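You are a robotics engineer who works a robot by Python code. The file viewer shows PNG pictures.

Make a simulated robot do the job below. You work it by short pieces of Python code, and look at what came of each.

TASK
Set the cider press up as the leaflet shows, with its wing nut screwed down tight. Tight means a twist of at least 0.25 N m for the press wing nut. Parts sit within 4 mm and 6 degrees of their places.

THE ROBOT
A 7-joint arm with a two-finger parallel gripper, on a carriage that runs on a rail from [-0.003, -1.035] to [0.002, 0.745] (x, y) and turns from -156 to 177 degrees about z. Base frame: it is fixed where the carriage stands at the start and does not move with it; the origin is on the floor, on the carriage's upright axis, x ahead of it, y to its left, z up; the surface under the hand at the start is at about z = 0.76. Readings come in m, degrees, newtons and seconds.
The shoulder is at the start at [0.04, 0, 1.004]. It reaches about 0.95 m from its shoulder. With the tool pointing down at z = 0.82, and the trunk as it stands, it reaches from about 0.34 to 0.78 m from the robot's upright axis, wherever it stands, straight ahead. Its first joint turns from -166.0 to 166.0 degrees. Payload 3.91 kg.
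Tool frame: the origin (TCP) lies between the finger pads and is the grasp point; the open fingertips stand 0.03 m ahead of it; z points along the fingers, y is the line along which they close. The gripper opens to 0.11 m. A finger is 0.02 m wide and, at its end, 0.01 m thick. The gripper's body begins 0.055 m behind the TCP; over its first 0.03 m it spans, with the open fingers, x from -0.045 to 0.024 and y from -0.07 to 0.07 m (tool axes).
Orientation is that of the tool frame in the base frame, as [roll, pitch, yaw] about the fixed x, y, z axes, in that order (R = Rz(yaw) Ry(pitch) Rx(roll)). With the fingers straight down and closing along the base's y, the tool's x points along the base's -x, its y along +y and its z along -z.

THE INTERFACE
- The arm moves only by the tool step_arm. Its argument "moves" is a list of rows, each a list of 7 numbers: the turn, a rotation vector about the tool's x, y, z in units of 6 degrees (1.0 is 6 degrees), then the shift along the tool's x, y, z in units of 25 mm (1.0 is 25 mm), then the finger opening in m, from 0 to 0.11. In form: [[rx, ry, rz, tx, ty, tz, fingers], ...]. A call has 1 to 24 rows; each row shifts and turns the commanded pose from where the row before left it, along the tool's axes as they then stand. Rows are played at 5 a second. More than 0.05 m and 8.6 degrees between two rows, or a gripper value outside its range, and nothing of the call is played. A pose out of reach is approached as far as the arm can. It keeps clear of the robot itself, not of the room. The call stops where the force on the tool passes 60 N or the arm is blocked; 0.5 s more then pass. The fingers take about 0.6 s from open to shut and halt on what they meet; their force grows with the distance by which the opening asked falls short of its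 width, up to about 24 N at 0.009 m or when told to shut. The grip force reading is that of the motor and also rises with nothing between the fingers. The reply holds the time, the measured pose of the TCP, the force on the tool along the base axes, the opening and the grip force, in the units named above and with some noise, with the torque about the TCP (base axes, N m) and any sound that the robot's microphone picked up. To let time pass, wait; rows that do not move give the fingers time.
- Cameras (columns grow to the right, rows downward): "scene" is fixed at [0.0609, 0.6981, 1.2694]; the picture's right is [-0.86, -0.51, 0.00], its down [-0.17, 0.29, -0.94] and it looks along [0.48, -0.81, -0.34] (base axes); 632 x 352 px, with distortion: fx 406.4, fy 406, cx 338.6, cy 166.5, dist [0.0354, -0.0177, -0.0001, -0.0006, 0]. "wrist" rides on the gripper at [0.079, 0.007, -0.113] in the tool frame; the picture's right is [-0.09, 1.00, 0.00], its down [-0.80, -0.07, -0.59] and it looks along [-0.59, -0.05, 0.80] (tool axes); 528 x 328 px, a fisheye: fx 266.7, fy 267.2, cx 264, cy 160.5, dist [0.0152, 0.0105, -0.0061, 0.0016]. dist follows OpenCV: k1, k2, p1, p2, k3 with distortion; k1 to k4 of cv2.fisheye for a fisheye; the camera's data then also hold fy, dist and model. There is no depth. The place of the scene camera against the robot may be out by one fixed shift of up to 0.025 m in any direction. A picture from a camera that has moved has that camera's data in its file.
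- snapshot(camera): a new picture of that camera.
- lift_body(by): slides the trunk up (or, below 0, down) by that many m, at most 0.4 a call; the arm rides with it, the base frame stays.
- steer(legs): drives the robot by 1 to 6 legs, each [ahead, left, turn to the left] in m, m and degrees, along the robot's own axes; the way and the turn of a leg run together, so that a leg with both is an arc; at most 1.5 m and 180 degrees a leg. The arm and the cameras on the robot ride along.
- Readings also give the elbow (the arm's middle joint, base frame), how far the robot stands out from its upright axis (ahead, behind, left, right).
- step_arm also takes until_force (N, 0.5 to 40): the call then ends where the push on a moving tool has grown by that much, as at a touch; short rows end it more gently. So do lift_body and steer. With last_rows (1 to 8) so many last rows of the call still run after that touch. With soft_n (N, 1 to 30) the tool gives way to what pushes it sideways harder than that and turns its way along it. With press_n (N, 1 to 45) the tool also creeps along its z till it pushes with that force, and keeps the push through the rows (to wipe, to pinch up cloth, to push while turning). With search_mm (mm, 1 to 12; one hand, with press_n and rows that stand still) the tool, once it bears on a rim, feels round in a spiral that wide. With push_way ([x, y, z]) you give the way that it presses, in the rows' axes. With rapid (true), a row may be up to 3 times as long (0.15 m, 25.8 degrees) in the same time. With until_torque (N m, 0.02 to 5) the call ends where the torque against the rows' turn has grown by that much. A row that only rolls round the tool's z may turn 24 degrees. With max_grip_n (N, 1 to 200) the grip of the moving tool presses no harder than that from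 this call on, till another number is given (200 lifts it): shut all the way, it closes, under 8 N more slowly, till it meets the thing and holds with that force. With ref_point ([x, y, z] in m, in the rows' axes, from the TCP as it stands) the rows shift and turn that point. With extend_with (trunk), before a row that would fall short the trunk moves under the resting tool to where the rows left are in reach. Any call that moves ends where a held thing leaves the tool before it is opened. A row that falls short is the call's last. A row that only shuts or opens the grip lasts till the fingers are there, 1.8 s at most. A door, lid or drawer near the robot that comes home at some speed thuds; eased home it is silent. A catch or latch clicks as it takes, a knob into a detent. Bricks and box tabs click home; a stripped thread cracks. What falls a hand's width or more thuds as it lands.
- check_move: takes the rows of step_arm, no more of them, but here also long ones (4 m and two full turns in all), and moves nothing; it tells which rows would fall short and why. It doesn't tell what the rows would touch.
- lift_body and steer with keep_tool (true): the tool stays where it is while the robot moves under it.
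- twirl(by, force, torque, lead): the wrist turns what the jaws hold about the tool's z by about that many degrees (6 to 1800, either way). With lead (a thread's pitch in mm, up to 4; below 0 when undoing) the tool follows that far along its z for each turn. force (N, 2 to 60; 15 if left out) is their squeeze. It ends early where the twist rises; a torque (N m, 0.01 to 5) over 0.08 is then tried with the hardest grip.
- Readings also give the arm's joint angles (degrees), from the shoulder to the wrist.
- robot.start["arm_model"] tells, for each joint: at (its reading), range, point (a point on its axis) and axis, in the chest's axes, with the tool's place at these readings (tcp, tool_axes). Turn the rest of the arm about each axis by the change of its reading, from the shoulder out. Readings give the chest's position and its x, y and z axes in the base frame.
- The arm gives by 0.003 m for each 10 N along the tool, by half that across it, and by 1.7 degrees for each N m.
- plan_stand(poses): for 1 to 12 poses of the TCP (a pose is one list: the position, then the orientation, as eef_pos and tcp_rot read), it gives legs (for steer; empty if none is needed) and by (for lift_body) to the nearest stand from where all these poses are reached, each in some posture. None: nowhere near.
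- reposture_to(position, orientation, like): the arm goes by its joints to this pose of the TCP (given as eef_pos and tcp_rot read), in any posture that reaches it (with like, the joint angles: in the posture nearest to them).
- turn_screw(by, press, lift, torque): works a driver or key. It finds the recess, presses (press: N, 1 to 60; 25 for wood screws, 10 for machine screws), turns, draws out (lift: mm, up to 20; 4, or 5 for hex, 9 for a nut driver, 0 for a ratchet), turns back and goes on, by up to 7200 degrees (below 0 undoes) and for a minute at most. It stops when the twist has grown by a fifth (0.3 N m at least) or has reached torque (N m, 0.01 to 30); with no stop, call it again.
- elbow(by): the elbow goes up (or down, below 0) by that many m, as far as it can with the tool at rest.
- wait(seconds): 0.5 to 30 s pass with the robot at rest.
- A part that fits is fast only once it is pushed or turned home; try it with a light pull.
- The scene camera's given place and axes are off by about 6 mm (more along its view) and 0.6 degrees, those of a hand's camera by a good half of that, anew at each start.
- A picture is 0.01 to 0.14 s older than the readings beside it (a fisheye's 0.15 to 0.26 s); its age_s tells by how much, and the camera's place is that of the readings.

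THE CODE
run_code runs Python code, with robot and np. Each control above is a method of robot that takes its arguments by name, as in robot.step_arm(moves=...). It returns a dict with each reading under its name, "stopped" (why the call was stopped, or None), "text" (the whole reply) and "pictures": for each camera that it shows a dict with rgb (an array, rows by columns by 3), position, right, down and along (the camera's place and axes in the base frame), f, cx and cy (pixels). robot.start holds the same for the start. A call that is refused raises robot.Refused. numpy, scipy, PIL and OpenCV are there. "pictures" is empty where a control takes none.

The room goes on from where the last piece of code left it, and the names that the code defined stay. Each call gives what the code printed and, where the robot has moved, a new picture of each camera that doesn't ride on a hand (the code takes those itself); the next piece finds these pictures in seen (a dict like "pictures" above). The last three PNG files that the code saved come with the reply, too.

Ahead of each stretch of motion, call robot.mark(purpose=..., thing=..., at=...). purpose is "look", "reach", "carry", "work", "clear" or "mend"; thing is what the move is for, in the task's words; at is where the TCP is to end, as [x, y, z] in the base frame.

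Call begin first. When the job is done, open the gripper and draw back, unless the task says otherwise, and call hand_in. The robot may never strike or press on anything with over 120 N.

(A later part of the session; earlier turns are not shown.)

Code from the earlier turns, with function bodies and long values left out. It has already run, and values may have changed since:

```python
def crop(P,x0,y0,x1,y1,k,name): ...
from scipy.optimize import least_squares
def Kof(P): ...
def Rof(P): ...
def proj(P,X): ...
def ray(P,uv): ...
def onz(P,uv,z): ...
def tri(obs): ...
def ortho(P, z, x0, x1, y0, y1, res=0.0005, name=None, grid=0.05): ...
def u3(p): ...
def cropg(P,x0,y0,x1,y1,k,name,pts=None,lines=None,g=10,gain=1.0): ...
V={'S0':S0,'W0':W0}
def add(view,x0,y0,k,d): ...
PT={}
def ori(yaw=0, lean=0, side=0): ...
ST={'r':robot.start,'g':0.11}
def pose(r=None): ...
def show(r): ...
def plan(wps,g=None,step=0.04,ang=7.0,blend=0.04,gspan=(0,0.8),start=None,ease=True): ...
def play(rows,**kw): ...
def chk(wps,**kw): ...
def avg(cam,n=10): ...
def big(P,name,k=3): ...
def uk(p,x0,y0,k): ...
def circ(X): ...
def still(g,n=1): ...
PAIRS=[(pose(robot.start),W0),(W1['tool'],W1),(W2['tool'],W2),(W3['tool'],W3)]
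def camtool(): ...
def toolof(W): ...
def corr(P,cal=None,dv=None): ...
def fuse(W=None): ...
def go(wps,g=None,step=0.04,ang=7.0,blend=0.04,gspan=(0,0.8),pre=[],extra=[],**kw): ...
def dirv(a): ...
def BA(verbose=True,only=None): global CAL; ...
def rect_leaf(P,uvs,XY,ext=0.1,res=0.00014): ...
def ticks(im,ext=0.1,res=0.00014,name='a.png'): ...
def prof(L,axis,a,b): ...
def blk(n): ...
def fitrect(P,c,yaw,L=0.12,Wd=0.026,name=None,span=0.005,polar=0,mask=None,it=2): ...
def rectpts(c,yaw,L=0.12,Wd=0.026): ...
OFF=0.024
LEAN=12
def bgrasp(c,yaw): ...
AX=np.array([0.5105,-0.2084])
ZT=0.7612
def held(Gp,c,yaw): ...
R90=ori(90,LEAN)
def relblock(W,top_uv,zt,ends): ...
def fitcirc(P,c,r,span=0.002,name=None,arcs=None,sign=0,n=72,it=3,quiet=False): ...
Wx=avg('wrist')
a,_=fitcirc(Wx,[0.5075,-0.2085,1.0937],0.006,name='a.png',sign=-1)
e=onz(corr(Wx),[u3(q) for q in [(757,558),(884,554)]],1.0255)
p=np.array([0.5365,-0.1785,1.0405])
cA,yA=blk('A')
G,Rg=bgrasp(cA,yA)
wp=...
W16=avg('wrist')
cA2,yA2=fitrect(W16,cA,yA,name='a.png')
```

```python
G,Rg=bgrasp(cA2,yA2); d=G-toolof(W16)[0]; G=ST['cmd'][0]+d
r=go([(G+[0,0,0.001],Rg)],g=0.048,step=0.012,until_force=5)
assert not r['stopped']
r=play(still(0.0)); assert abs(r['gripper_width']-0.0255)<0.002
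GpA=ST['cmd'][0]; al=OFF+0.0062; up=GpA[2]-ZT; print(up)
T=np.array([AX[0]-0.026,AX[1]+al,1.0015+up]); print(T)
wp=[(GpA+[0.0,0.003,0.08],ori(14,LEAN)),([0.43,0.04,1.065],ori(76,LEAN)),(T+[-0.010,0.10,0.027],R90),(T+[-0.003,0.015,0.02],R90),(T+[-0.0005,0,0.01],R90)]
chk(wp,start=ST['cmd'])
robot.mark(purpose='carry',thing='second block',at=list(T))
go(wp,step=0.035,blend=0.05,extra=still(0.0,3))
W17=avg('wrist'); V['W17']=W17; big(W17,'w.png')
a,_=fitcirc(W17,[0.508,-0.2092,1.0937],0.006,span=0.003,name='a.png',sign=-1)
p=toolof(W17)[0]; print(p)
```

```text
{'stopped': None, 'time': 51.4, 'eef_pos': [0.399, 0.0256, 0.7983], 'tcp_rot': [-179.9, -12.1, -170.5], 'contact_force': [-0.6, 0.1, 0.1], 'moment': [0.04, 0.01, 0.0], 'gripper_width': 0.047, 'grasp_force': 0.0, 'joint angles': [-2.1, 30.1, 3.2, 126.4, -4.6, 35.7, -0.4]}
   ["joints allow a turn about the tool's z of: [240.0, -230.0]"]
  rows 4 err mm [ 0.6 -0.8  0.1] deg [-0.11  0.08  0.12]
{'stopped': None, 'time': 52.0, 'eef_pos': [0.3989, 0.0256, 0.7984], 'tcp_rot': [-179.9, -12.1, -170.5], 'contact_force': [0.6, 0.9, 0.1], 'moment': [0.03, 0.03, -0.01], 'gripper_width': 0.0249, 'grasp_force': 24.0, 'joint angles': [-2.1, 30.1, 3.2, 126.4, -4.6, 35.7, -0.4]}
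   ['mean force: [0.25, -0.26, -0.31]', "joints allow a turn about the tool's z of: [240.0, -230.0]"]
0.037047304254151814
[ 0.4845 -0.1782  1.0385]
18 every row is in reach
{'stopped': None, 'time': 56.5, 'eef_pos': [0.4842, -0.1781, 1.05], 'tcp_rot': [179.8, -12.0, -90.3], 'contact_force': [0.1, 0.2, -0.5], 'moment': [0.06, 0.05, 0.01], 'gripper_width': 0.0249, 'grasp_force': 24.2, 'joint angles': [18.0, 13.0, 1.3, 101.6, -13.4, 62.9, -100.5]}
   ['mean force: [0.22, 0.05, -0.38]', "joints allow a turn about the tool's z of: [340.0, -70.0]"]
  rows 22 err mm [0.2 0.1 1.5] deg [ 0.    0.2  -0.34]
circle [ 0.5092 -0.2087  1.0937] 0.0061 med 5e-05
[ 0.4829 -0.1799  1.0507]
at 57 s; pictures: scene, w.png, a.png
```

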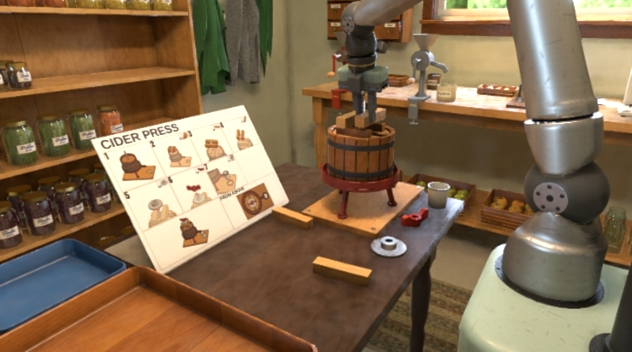

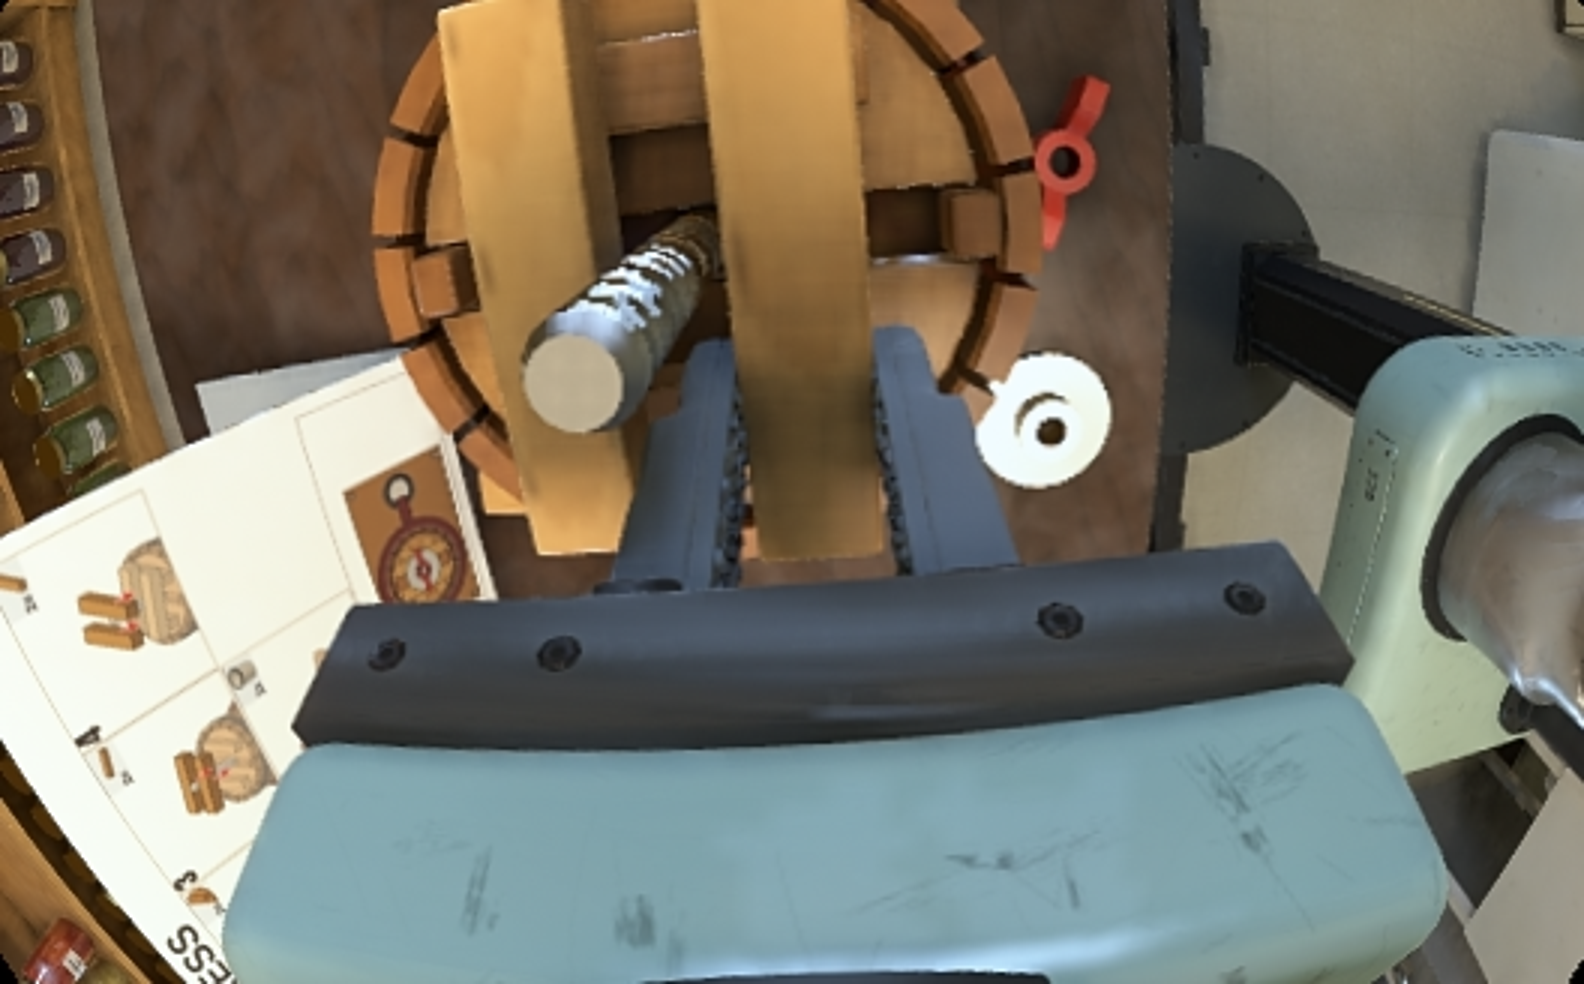

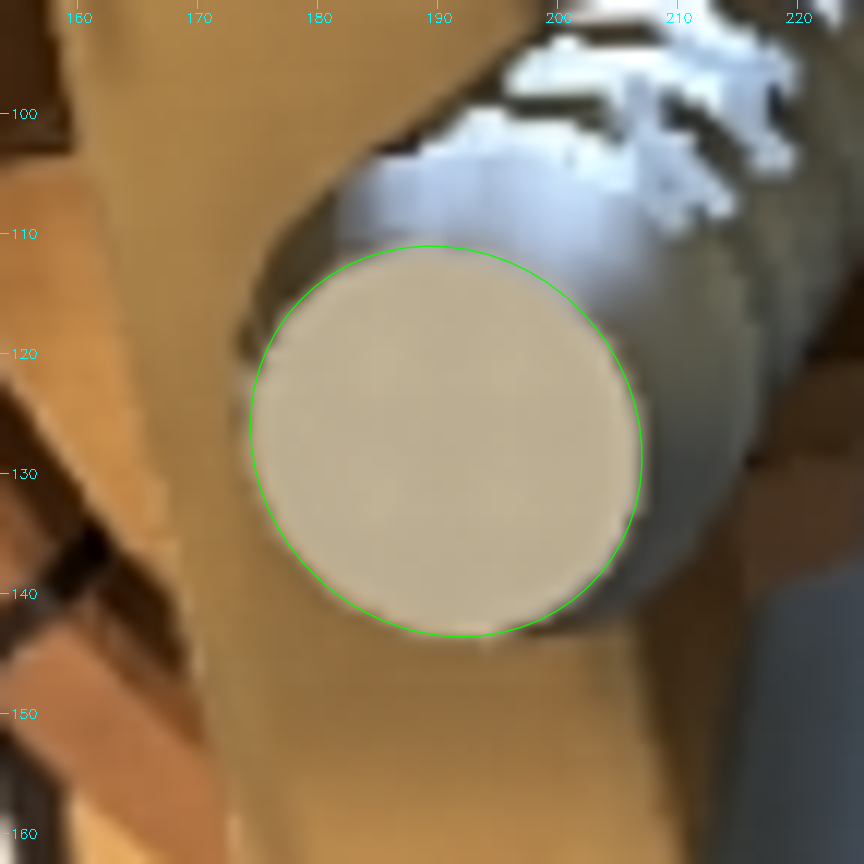

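```python
Wc=corr(W17); zt=p[2]-up+0.0243
e=onz(Wc,[u3(q) for q in [(758,559),(884,554)]],zt); rel=e.mean(0)-a; print('held',rel,np.linalg.norm(e[0]-e[1]))
print('first',onz(Wc,[u3(q) for q in [(537,554),(437,10)]],1.0255)-a)
cg=circ(onz(Wc,[u3(q) for q in [(1020,280),(1016,167),(968,62),(396,240),(410,137),(421,342),(468,428),(980,381)]],0.9882)); print(cg)
ax=(a[:2]+cg[0])/2; d=ax+[-0.026,0.060]-e.mean(0)[:2]; print(d); assert np.abs(d).max()<0.003
T=ST['cmd'][0]+[d[0],d[1],0]; T[2]=1.0015+up
r=go([(T+[0,0,0.005],R90),(T+[0,0,-0.006],R90)],step=0.004,blend=0.002,until_force=2.5)
W18=avg('wrist'); a2,_=fitcirc(W18,a,0.006,span=0.003,sign=-1)
print(onz(corr(W18),[u3(q) for q in [(758,559),(884,554)]],1.0255).mean(0)-a2); big(W18,'w.png',2)
```

```text
held [-0.0257  0.058  -0.0558] 0.02622377535589406
first [[ 0.0407  0.0593 -0.0682]
 [ 0.0394 -0.0622 -0.0682]]
(array([ 0.5082, -0.2096]), np.float64(0.07973717896734013), array([ 0.6,  0.4, -0.5,  0.2,  0.1, -0.8,  0.5, -0.6]))
[-0.0008  0.0015]
{'stopped': "stopped in row 5: the force on the tool changed by as much as was asked; the commanded pose now lies on the row's line, as far along as the tool got", 'time': 58.0, 'eef_pos': [0.483, -0.1761, 1.0409], 'tcp_rot': [179.7, -12.1, -89.8], 'contact_force': [-0.2, 0.9, 0.5], 'moment': [-0.02, -0.03, 0.0], 'gripper_width': 0.0249, 'grasp_force': 24.2, 'joint angles': [18.0, 13.3, 1.4, 102.8, -13.6, 61.3, -100.5]}
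   ["joints allow a turn about the tool's z of: [340.0, -70.0]", "stopped in row 5: the force on the tool changed by as much as was asked; the commanded pose now lies on the row's line, as far along as the tool got"]
  rows 6 err mm [-0.3  0.5  8.4] deg [-0.1   0.29  0.14]
circle [ 0.5081 -0.2085  1.0937] 0.006 med 5e-05
[-0.0258  0.0607 -0.0682]
at 58 s; pictures: scene, w.png
```

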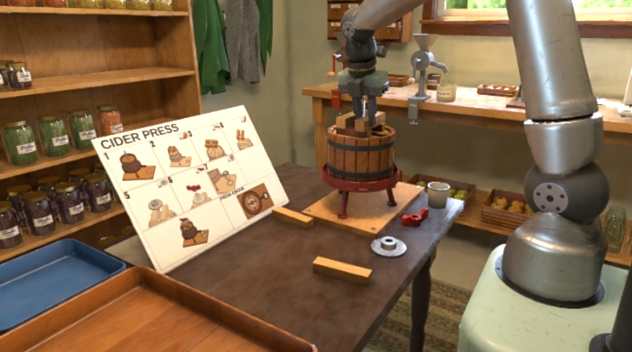

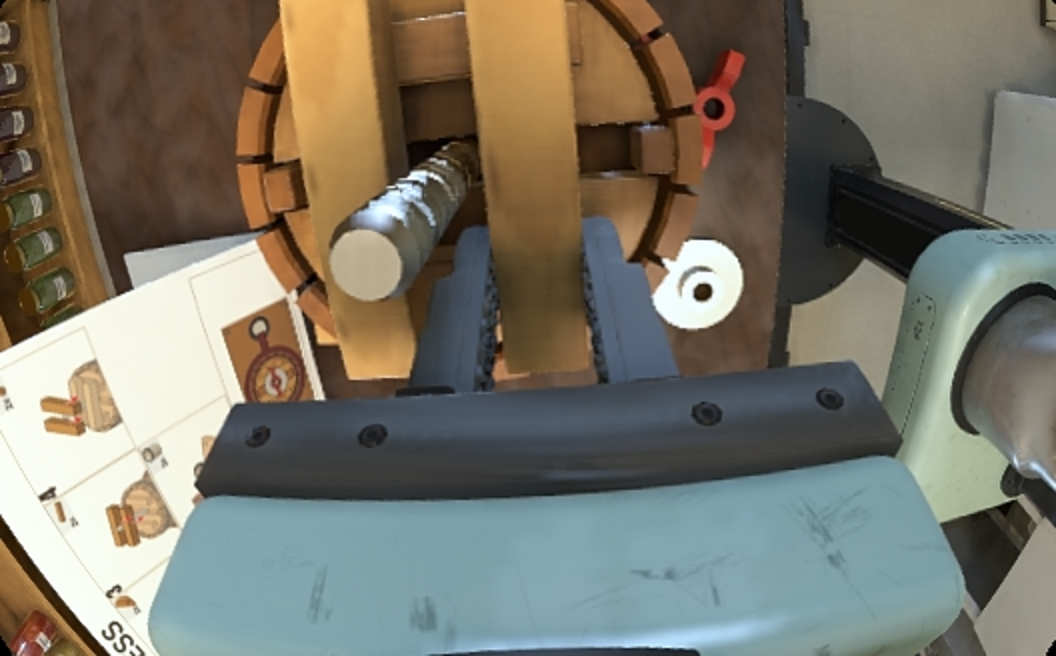

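```python
p=np.array([T[0],T[1],1.0402]); ST['cmd']=(p,R90)
robot.mark(purpose='clear',thing='second block',at=list(p))
play(still(0.035))
d=PT['D_fr']-PT['D_nr']; yD=np.degrees(np.arctan2(d[1],d[0])); cD=(PT['D_nl']+PT['D_nr'])/2+0.06*dirv(yD); print(cD,yD)
G,Rg=bgrasp(cD,yD)
wp=[(p+[0,0.008,0.045],R90),([0.55,-0.07,1.085],ori(55,LEAN)),(G+[-0.015,0.012,0.19],ori(8,LEAN)),(G+[-0.002,0.002,0.10],Rg),(G+[0,0,0.035],Rg)]
chk(wp,start=ST['cmd'])
robot.mark(purpose='reach',thing='third block',at=list(G))
go(wp,g=0.048,gspan=(0.3,0.9),blend=0.03,extra=still(0.048,3))
W19=avg('wrist'); V['W19']=W19; big(W19,'w.png'); PAIRS.append((W19['tool'],W19))
cD2,yD2=fitrect(W19,cD,yD,name='a.png'); print(toolof(W19)[0])
```

```text
{'stopped': None, 'time': 58.6, 'eef_pos': [0.4827, -0.1762, 1.0408], 'tcp_rot': [-179.9, -11.8, -89.9], 'contact_force': [-0.4, 0.5, 0.7], 'moment': [-0.03, 0.0, -0.01], 'gripper_width': 0.0351, 'grasp_force': 0.1, 'joint angles': [18.2, 13.1, 1.4, 103.1, -13.3, 60.9, -100.7]}
   ['mean force: [-0.02, 0.04, -0.32]', "joints allow a turn about the tool's z of: [340.0, -70.0]"]
[ 0.6236 -0.0566  0.7855] -5.419557146895669
18 every row is in reach
{'stopped': None, 'time': 62.9, 'eef_pos': [0.654, -0.0587, 0.8312], 'tcp_rot': [179.8, -12.2, 174.8], 'contact_force': [-0.1, 0.2, -0.2], 'moment': [-0.01, -0.02, 0.02], 'gripper_width': 0.0489, 'grasp_force': 0.0, 'joint angles': [2.4, 55.6, -5.9, 66.1, 5.0, 70.7, -3.1]}
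   ['mean force: [0.28, -0.04, -0.35]', "joints allow a turn about the tool's z of: [200.0, -190.0]"]
  rows 21 err mm [ 0.3  0.8 -0.6] deg [0.21 0.18 0.18]
rect [ 0.6261 -0.0552  0.7855] yaw -5.41 L 0.1200 W 0.0261 med 8e-05
[ 0.656  -0.0576  0.8327]
at 63 s; pictures: scene, w.png, a.png
```

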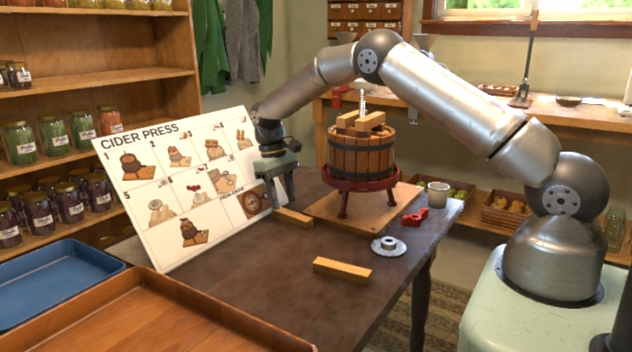

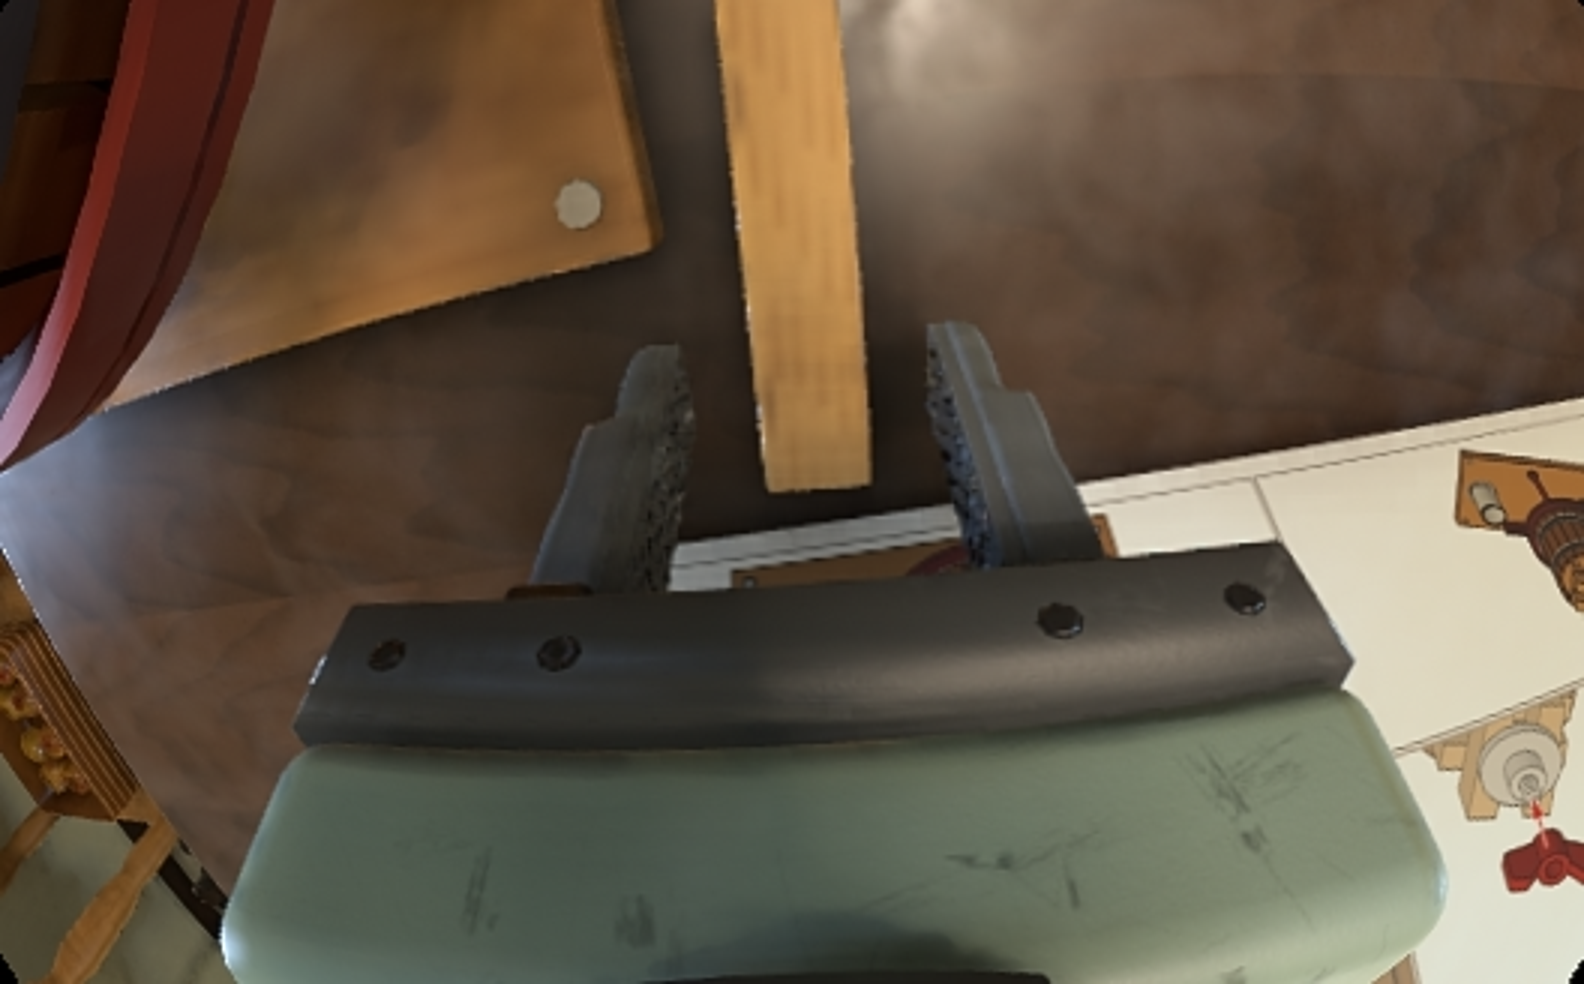

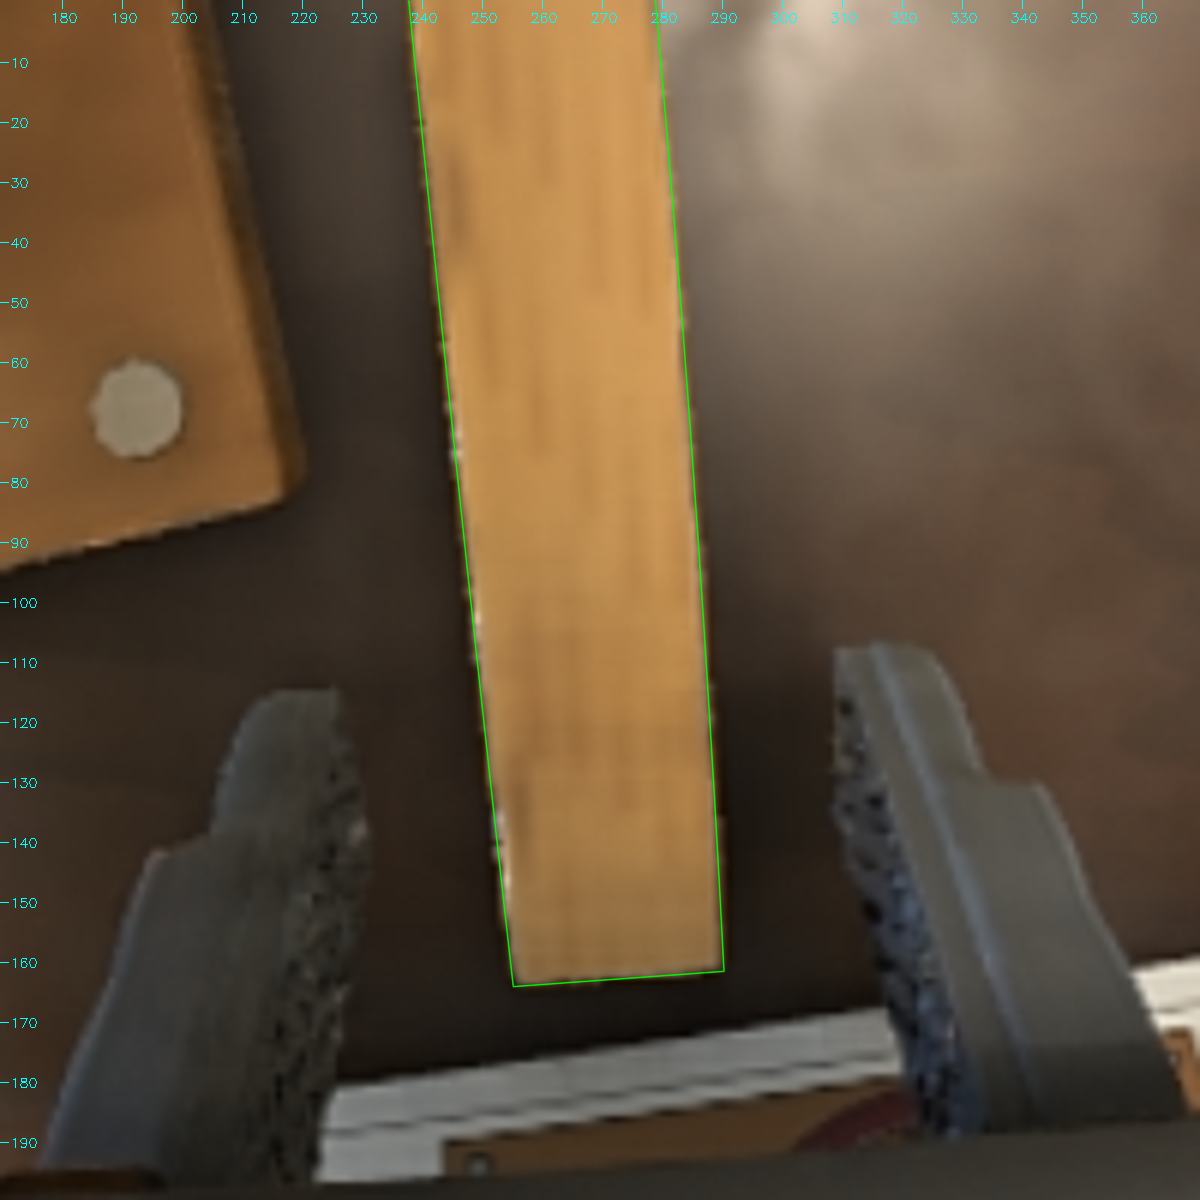

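```python
G,Rg=bgrasp(cD2,yD2); d=G-toolof(W19)[0]; G=ST['cmd'][0]+d
r=go([(G+[0,0,0.002],Rg)],g=0.048,step=0.012,until_force=5)
assert not r['stopped']
r=play(still(0.0)); assert abs(r['gripper_width']-0.0255)<0.002
GpD=ST['cmd'][0]; up=GpD[2]-ZT; print(up)
R00=ori(0,LEAN)
T=np.array([AX[0]+al,AX[1]-0.026,1.0262+up]); print(T)
wp=[(GpD+[0.0,0.0,0.08],Rg),([0.65,-0.075,1.04],ori(-2,LEAN)),([0.64,-0.165,1.098],R00),(T+[0.088,-0.012,0.03],R00),(T+[0.015,-0.003,0.02],R00),(T+[0,-0.0005,0.01],R00)]
chk(wp,start=ST['cmd'])
robot.mark(purpose='carry',thing='third block',at=list(T))
go(wp,step=0.035,blend=0.04,extra=still(0.0,3))
W20=avg('wrist'); V['W20']=W20; big(W20,'w.png')
a,_=fitcirc(W20,[0.5105,-0.2084,1.0937],0.006,span=0.003,name='a.png',sign=-1)
p=toolof(W20)[0]; print(p)
```

```text
{'stopped': None, 'time': 64.7, 'eef_pos': [0.6538, -0.0593, 0.7986], 'tcp_rot': [179.8, -12.2, 174.8], 'contact_force': [-0.2, -0.4, 0.7], 'moment': [0.0, -0.01, 0.01], 'gripper_width': 0.0489, 'grasp_force': 0.1, 'joint angles': [2.5, 58.4, -5.6, 66.5, 5.1, 67.6, -3.2]}
   ["joints allow a turn about the tool's z of: [200.0, -190.0]"]
  rows 4 err mm [-0.2  0.4  0.9] deg [0.21 0.18 0.16]
{'stopped': None, 'time': 65.5, 'eef_pos': [0.6538, -0.0592, 0.7986], 'tcp_rot': [179.8, -12.2, 174.8], 'contact_force': [0.9, 0.1, 0.7], 'moment': [0.03, 0.04, 0.0], 'gripper_width': 0.0252, 'grasp_force': 24.4, 'joint angles': [2.5, 58.4, -5.6, 66.5, 5.2, 67.6, -3.2]}
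   ['mean force: [0.27, 0.36, -0.07]', "joints allow a turn about the tool's z of: [200.0, -190.0]"]
0.03682679593156424
[ 0.5407 -0.2344  1.063 ]
15 every row is in reach
{'stopped': None, 'time': 69.6, 'eef_pos': [0.5391, -0.2354, 1.0725], 'tcp_rot': [179.9, -11.7, -180.0], 'contact_force': [-0.3, 0.3, -1.0], 'moment': [-0.01, -0.02, 0.01], 'gripper_width': 0.0252, 'grasp_force': 23.9, 'joint angles': [18.6, 31.4, -7.9, 70.6, -1.0, 88.8, -25.6]}
   ['mean force: [0.0, -0.16, -0.92]', "joints allow a turn about the tool's z of: [240.0, -160.0]"]
  rows 20 err mm [-1.6 -0.5 -0.5] deg [ 0.1  -0.3  -0.02]
circle [ 0.5118 -0.2078  1.0937] 0.006 med 8e-05
[ 0.5396 -0.234   1.0718]
at 70 s; pictures: scene, w.png, a.png
```

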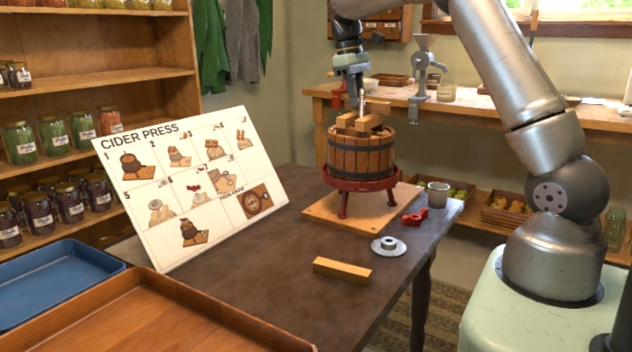

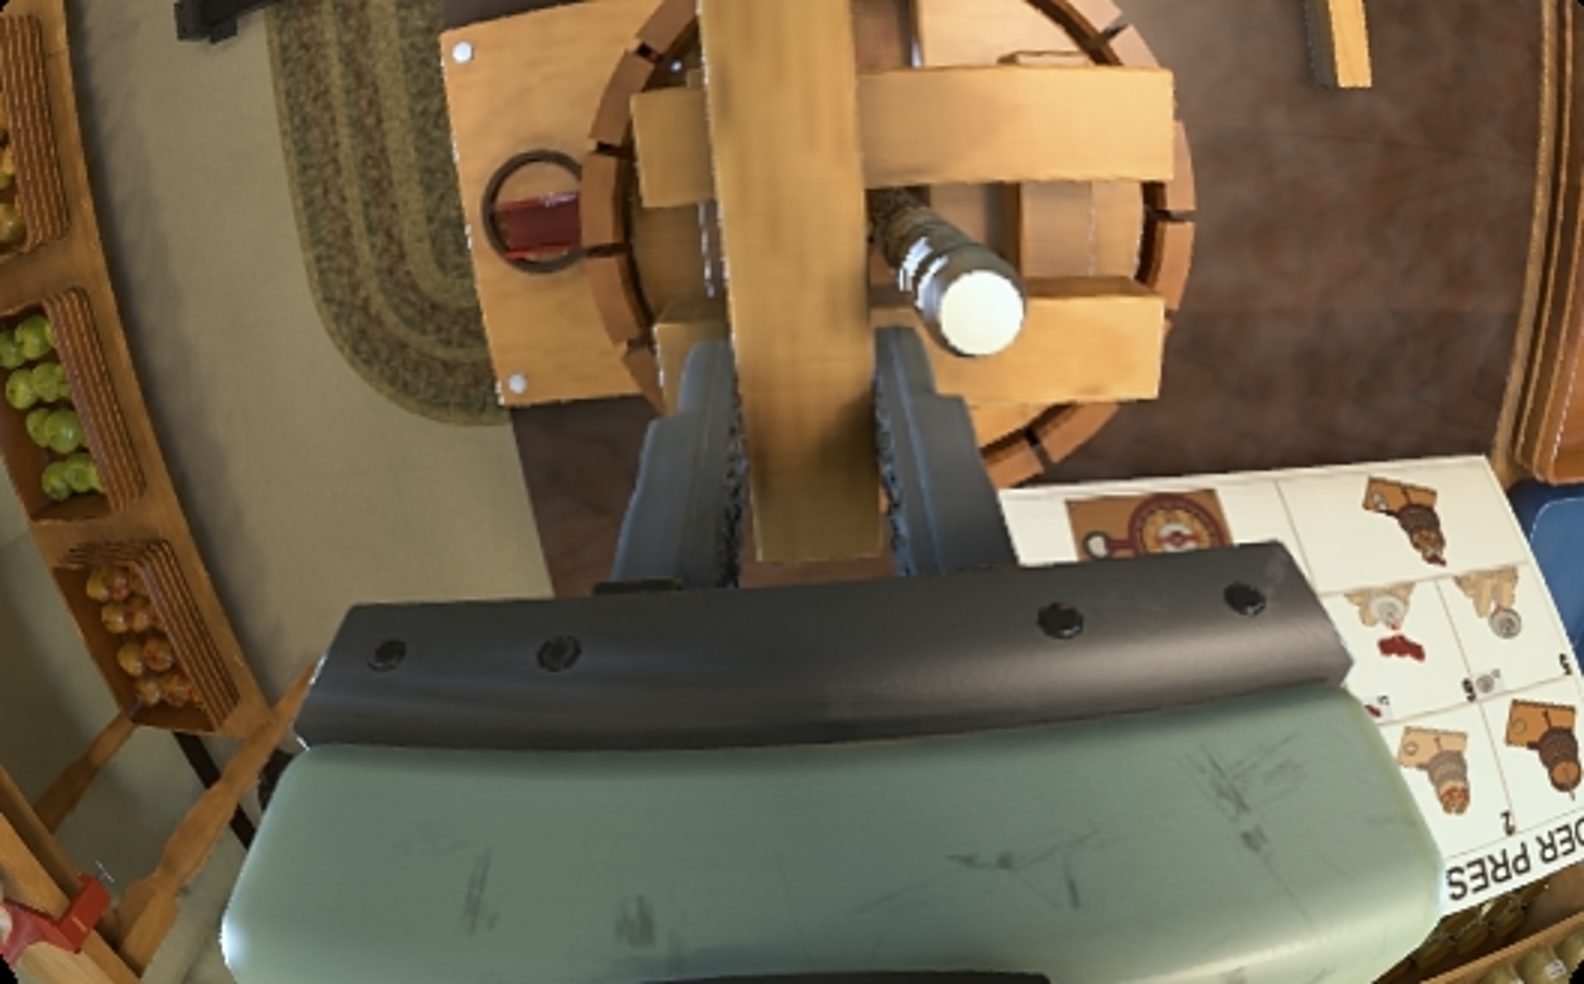

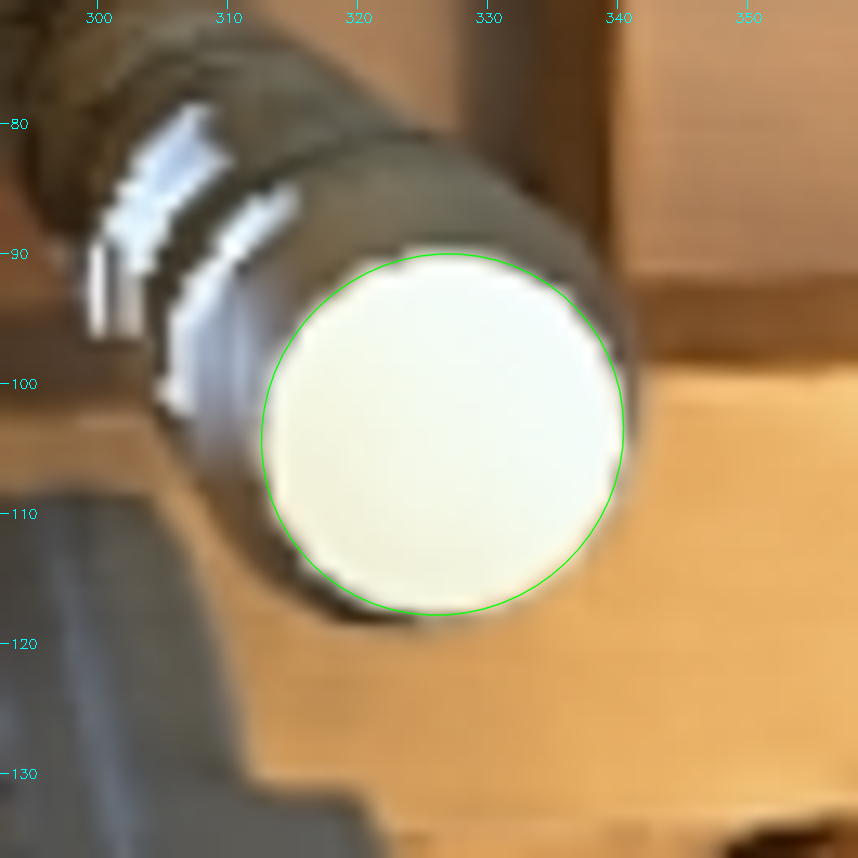

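```python
Wc=corr(W20); zt=p[2]-up+0.0243
e=onz(Wc,[u3(q) for q in [(757,562),(884,557)]],zt); print('held',e.mean(0)-a,np.linalg.norm(e[0]-e[1]))
print('lower',onz(Wc,[u3(q) for q in [(631,95),(642,208),(1173,70),(1175,181),(654,324),(1164,296),(1159,398)]],1.0255)-a)
cg=circ(onz(Wc,[u3(q) for q in [(653,50),(609,148),(604,250),(634,346),(1107,37),(1175,216),(1038,446)]],0.9882)); print(cg)
ax=(a[:2]+cg[0])/2; d=ax+[0.060,-0.026]-e.mean(0)[:2]; print(d); assert np.abs(d).max()<0.003
T=ST['cmd'][0]+[d[0]*0.8,d[1]*0.8,0]; T[2]=1.0262+up
r=go([(T+[0,0,0.005],R00),(T+[0,0,-0.006],R00)],step=0.004,blend=0.002,until_force=2.5)
W21=avg('wrist'); a2,_=fitcirc(W21,a,0.006,span=0.003,sign=-1)
print(onz(corr(W21),[u3(q) for q in [(757,562),(884,557)]],1.0498).mean(0)-a2); big(W21,'w.png',2)
```

```text
held [ 0.0579 -0.0267 -0.0344] 0.026490318721181065
lower [[-0.0391 -0.0595 -0.0682]
 [-0.0137 -0.0602 -0.0682]
 [-0.039   0.0612 -0.0682]
 [-0.0133  0.0613 -0.0682]
 [ 0.0131 -0.0611 -0.0682]
 [ 0.0141  0.0592 -0.0682]
 [ 0.0399  0.0595 -0.0682]]
(array([ 0.5113, -0.2091]), np.float64(0.0789940207754639), array([-0.1, -0.1,  0. ,  0.6, -0.7,  1.3, -0.9]))
[0.0018 0.    ]
{'stopped': "stopped in row 5: the force on the tool changed by as much as was asked; the commanded pose now lies on the row's line, as far along as the tool got", 'time': 71.1, 'eef_pos': [0.5399, -0.2353, 1.0664], 'tcp_rot': [179.9, -11.8, -180.0], 'contact_force': [0.1, 0.1, -0.6], 'moment': [0.0, 0.01, 0.0], 'gripper_width': 0.0252, 'grasp_force': 23.8, 'joint angles': [18.6, 31.7, -7.8, 71.1, -1.0, 88.1, -25.6]}
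   ["joints allow a turn about the tool's z of: [240.0, -160.0]", "stopped in row 5: the force on the tool changed by as much as was asked; the commanded pose now lies on the row's line, as far along as the tool got"]
  rows 6 err mm [-1.7 -0.3  9.4] deg [ 0.1  -0.2  -0.02]
circle [ 0.5105 -0.2083  1.0937] 0.006 med 5e-05
[ 0.0607 -0.0272 -0.0439]
at 71 s; pictures: scene, w.png
```

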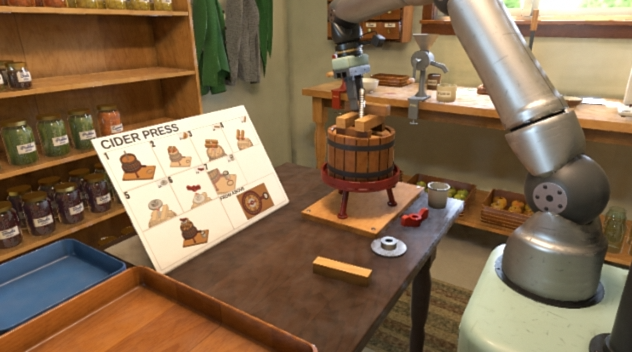

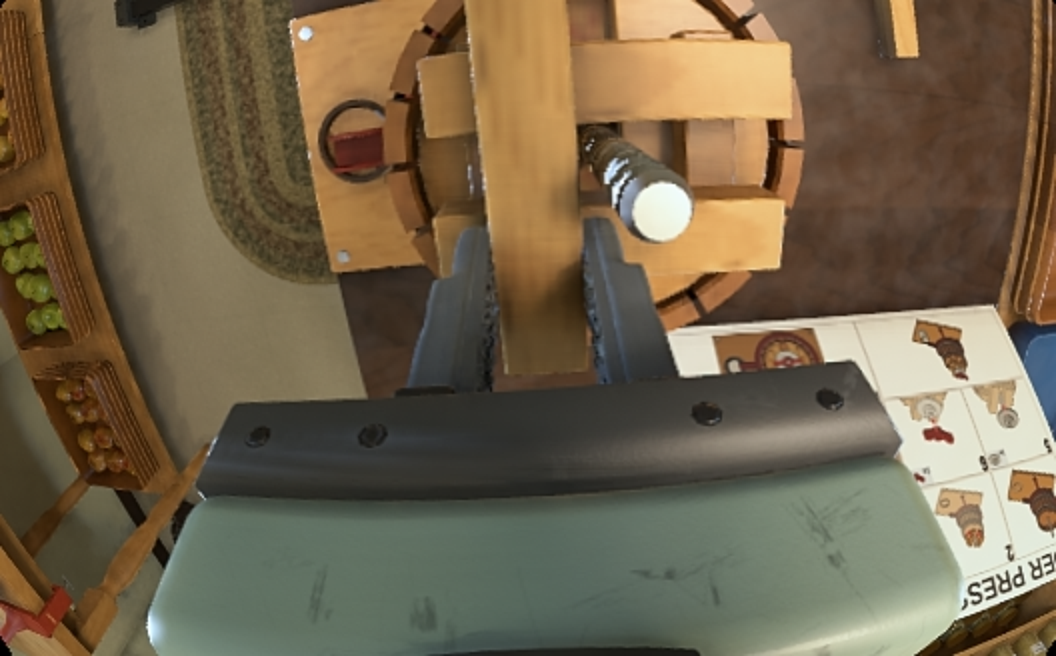

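```python
p=np.array([T[0]-0.0006,T[1],1.0655]); ST['cmd']=(p,R00)
robot.mark(purpose='clear',thing='third block',at=list(p))
go([(p+[0,0,-0.0012],R00)],step=0.004,extra=still(0.035))
cB,yB=blk('B'); G,Rg=bgrasp(cB,yB)
wp=[(p+[0.008,0,0.055],R00),([0.548,-0.15,1.125],R00),([0.47,0.01,1.04],ori(5,LEAN)),(G+[0.003,-0.005,0.11],Rg),(G+[0,0,0.035],Rg)]
chk(wp,start=ST['cmd'])
robot.mark(purpose='reach',thing='fourth block',at=list(G))
go(wp,g=0.052,gspan=(0.3,0.9),blend=0.025,extra=still(0.052,3))
W22=avg('wrist'); V['W22']=W22; big(W22,'w.png'); PAIRS.append((W22['tool'],W22))
cB2,yB2=fitrect(W22,cB,yB); print(cB,yB,toolof(W22)[0])
```

```text
{'stopped': None, 'time': 72.0, 'eef_pos': [0.541, -0.2347, 1.065], 'tcp_rot': [179.9, -11.9, -180.0], 'contact_force': [-0.1, 0.0, -0.5], 'moment': [-0.04, -0.01, -0.02], 'gripper_width': 0.035, 'grasp_force': 0.1, 'joint angles': [18.5, 31.9, -7.8, 71.0, -1.0, 88.1, -25.5]}
   ["joints allow a turn about the tool's z of: [240.0, -160.0]"]
  rows 3 err mm [0.  0.3 0.7] deg [ 0.1  -0.1  -0.02]
16 every row is in reach
{'stopped': None, 'time': 75.9, 'eef_pos': [0.4244, 0.086, 0.8319], 'tcp_rot': [-179.8, -12.2, -173.0], 'contact_force': [1.2, 0.0, -0.1], 'moment': [0.01, 0.01, -0.02], 'gripper_width': 0.052, 'grasp_force': 0.1, 'joint angles': [-9.4, 28.9, 3.2, 119.7, -0.8, 43.6, 6.0]}
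   ['mean force: [0.08, -0.05, -0.1]', "joints allow a turn about the tool's z of: [220.0, -230.0]"]
  rows 19 err mm [-1.   2.   0.1] deg [-0.22  0.17 -0.18]
rect [0.3973 0.0822 0.7856] yaw 7.11 L 0.1200 W 0.0258 med 0.00021
[0.3954 0.0802 0.7856] 7.21695073346222 [0.4255 0.0867 0.8315]
at 76 s; pictures: scene, w.png
```

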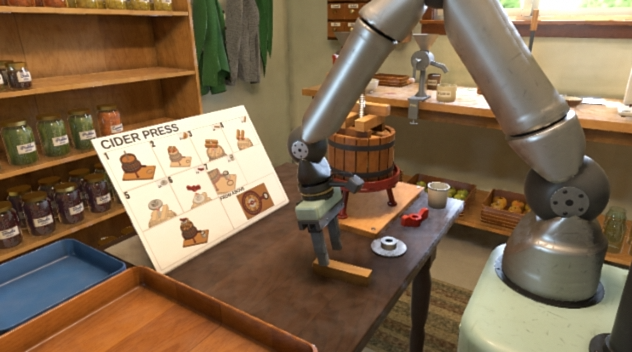

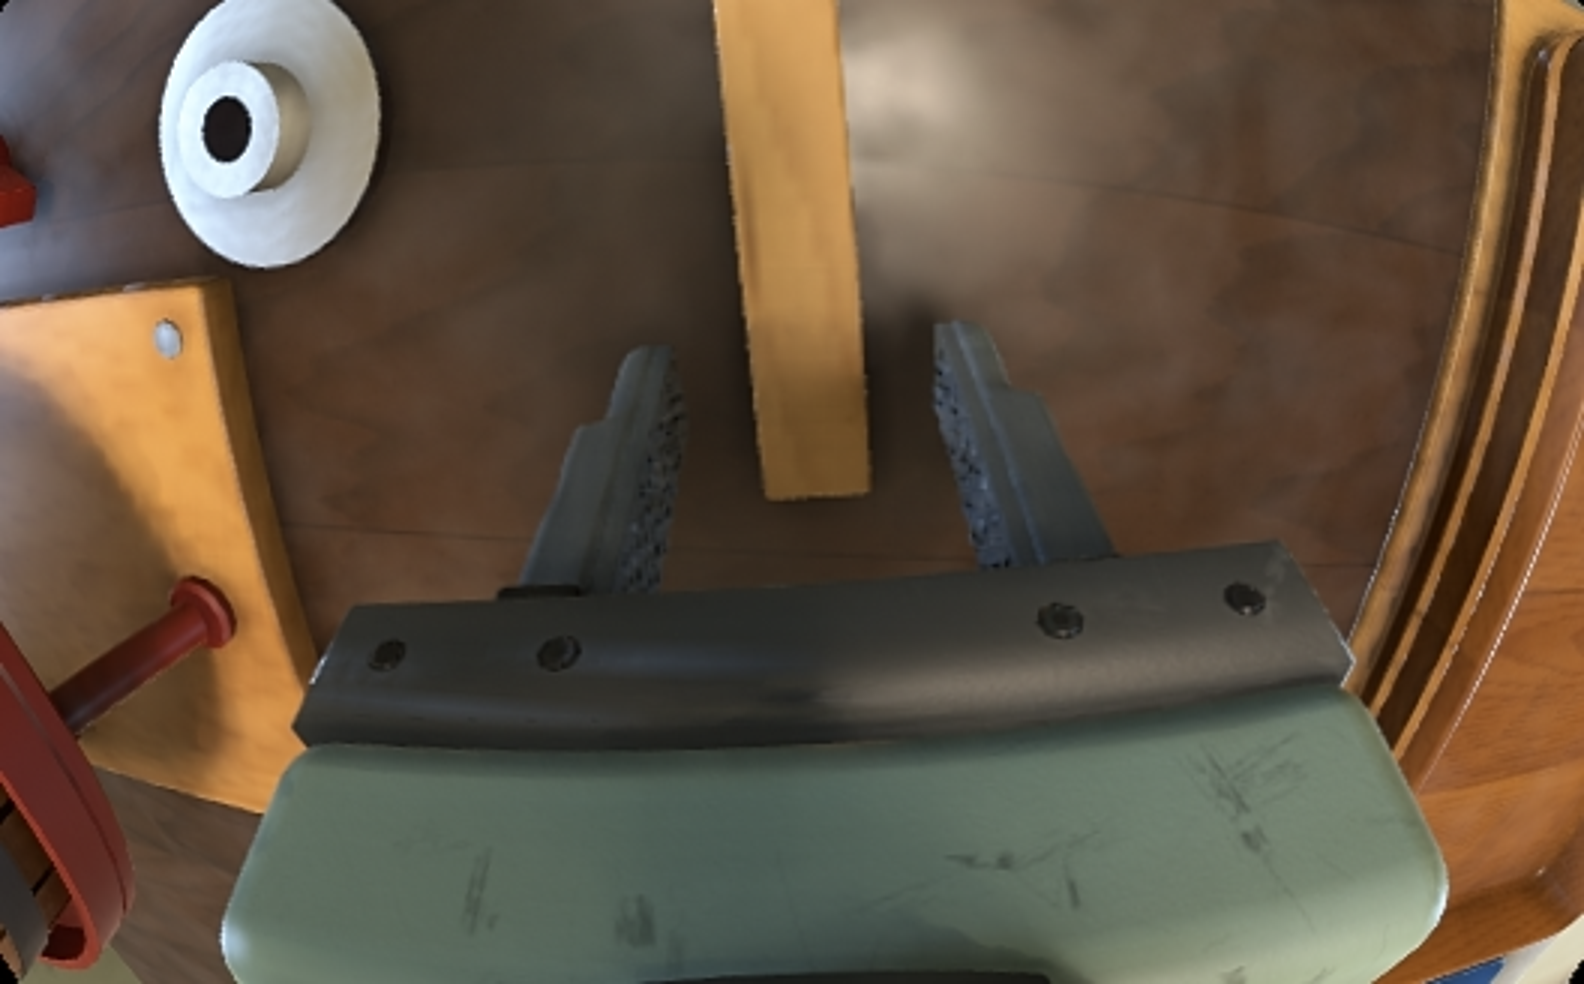

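```python
G,Rg=bgrasp(cB2,yB2); d=G-toolof(W22)[0]; G=ST['cmd'][0]+d
r=go([(G+[0,0,0.001],Rg)],g=0.052,step=0.012,until_force=5)
assert not r['stopped']
r=play(still(0.0)); assert abs(r['gripper_width']-0.0255)<0.002
GpB=ST['cmd'][0]; up=GpB[2]-ZT; print(up)
T=np.array([AX[0]+al,AX[1]+0.026,1.0275+up]); print(T)
wp=[(GpB+[0.003,-0.002,0.08],Rg),([0.49,-0.025,1.085],ori(2,LEAN)),(T+[-0.002,0.03,0.038],R00),(T+[0,0.0005,0.01],R00)]
chk(wp,start=ST['cmd'])
robot.mark(purpose='carry',thing='fourth block',at=list(T))
go(wp,step=0.035,blend=0.05,extra=still(0.0,3))
W23=avg('wrist'); V['W23']=W23; big(W23,'w.png')
a,_=fitcirc(W23,[0.5105,-0.2084,1.0937],0.006,span=0.003,name='a.png',sign=-1)
p=toolof(W23)[0]; print(p)
```

```text
{'stopped': None, 'time': 77.7, 'eef_pos': [0.4267, 0.0839, 0.7982], 'tcp_rot': [-179.8, -12.2, -173.0], 'contact_force': [-0.3, -1.1, 0.6], 'moment': [-0.02, -0.02, 0.01], 'gripper_width': 0.052, 'grasp_force': 0.2, 'joint angles': [-9.3, 33.3, 2.9, 119.5, -1.1, 39.3, 6.0]}
   ["joints allow a turn about the tool's z of: [220.0, -230.0]"]
  rows 4 err mm [-0.2 -0.  -0. ] deg [-0.22  0.17 -0.06]
{'stopped': None, 'time': 78.2, 'eef_pos': [0.4267, 0.0839, 0.7982], 'tcp_rot': [-179.8, -12.2, -173.1], 'contact_force': [0.2, 0.9, -0.1], 'moment': [-0.02, 0.05, 0.01], 'gripper_width': 0.025, 'grasp_force': 23.4, 'joint angles': [-9.3, 33.3, 3.0, 119.4, -1.1, 39.3, 5.9]}
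   ['mean force: [-0.2, -0.34, 0.12]', "joints allow a turn about the tool's z of: [220.0, -230.0]"]
0.0370170524685961
[ 0.5407 -0.1824  1.0645]
14 every row is in reach
{'stopped': None, 'time': 82.1, 'eef_pos': [0.5416, -0.1835, 1.078], 'tcp_rot': [-180.0, -11.9, -179.9], 'contact_force': [-1.0, 1.0, -0.6], 'moment': [-0.01, 0.0, 0.04], 'gripper_width': 0.025, 'grasp_force': 23.8, 'joint angles': [14.3, 28.6, -6.6, 74.2, -1.0, 88.5, -20.4]}
   ['mean force: [0.24, 0.01, -0.65]', "joints allow a turn about the tool's z of: [230.0, -190.0]"]
  rows 19 err mm [ 0.9 -1.6  3.5] deg [ 0.  -0.1  0.1]
circle [ 0.5105 -0.2082  1.0937] 0.006 med 7e-05
[ 0.5413 -0.1823  1.0771]
at 82 s; pictures: scene, w.png, a.png
```

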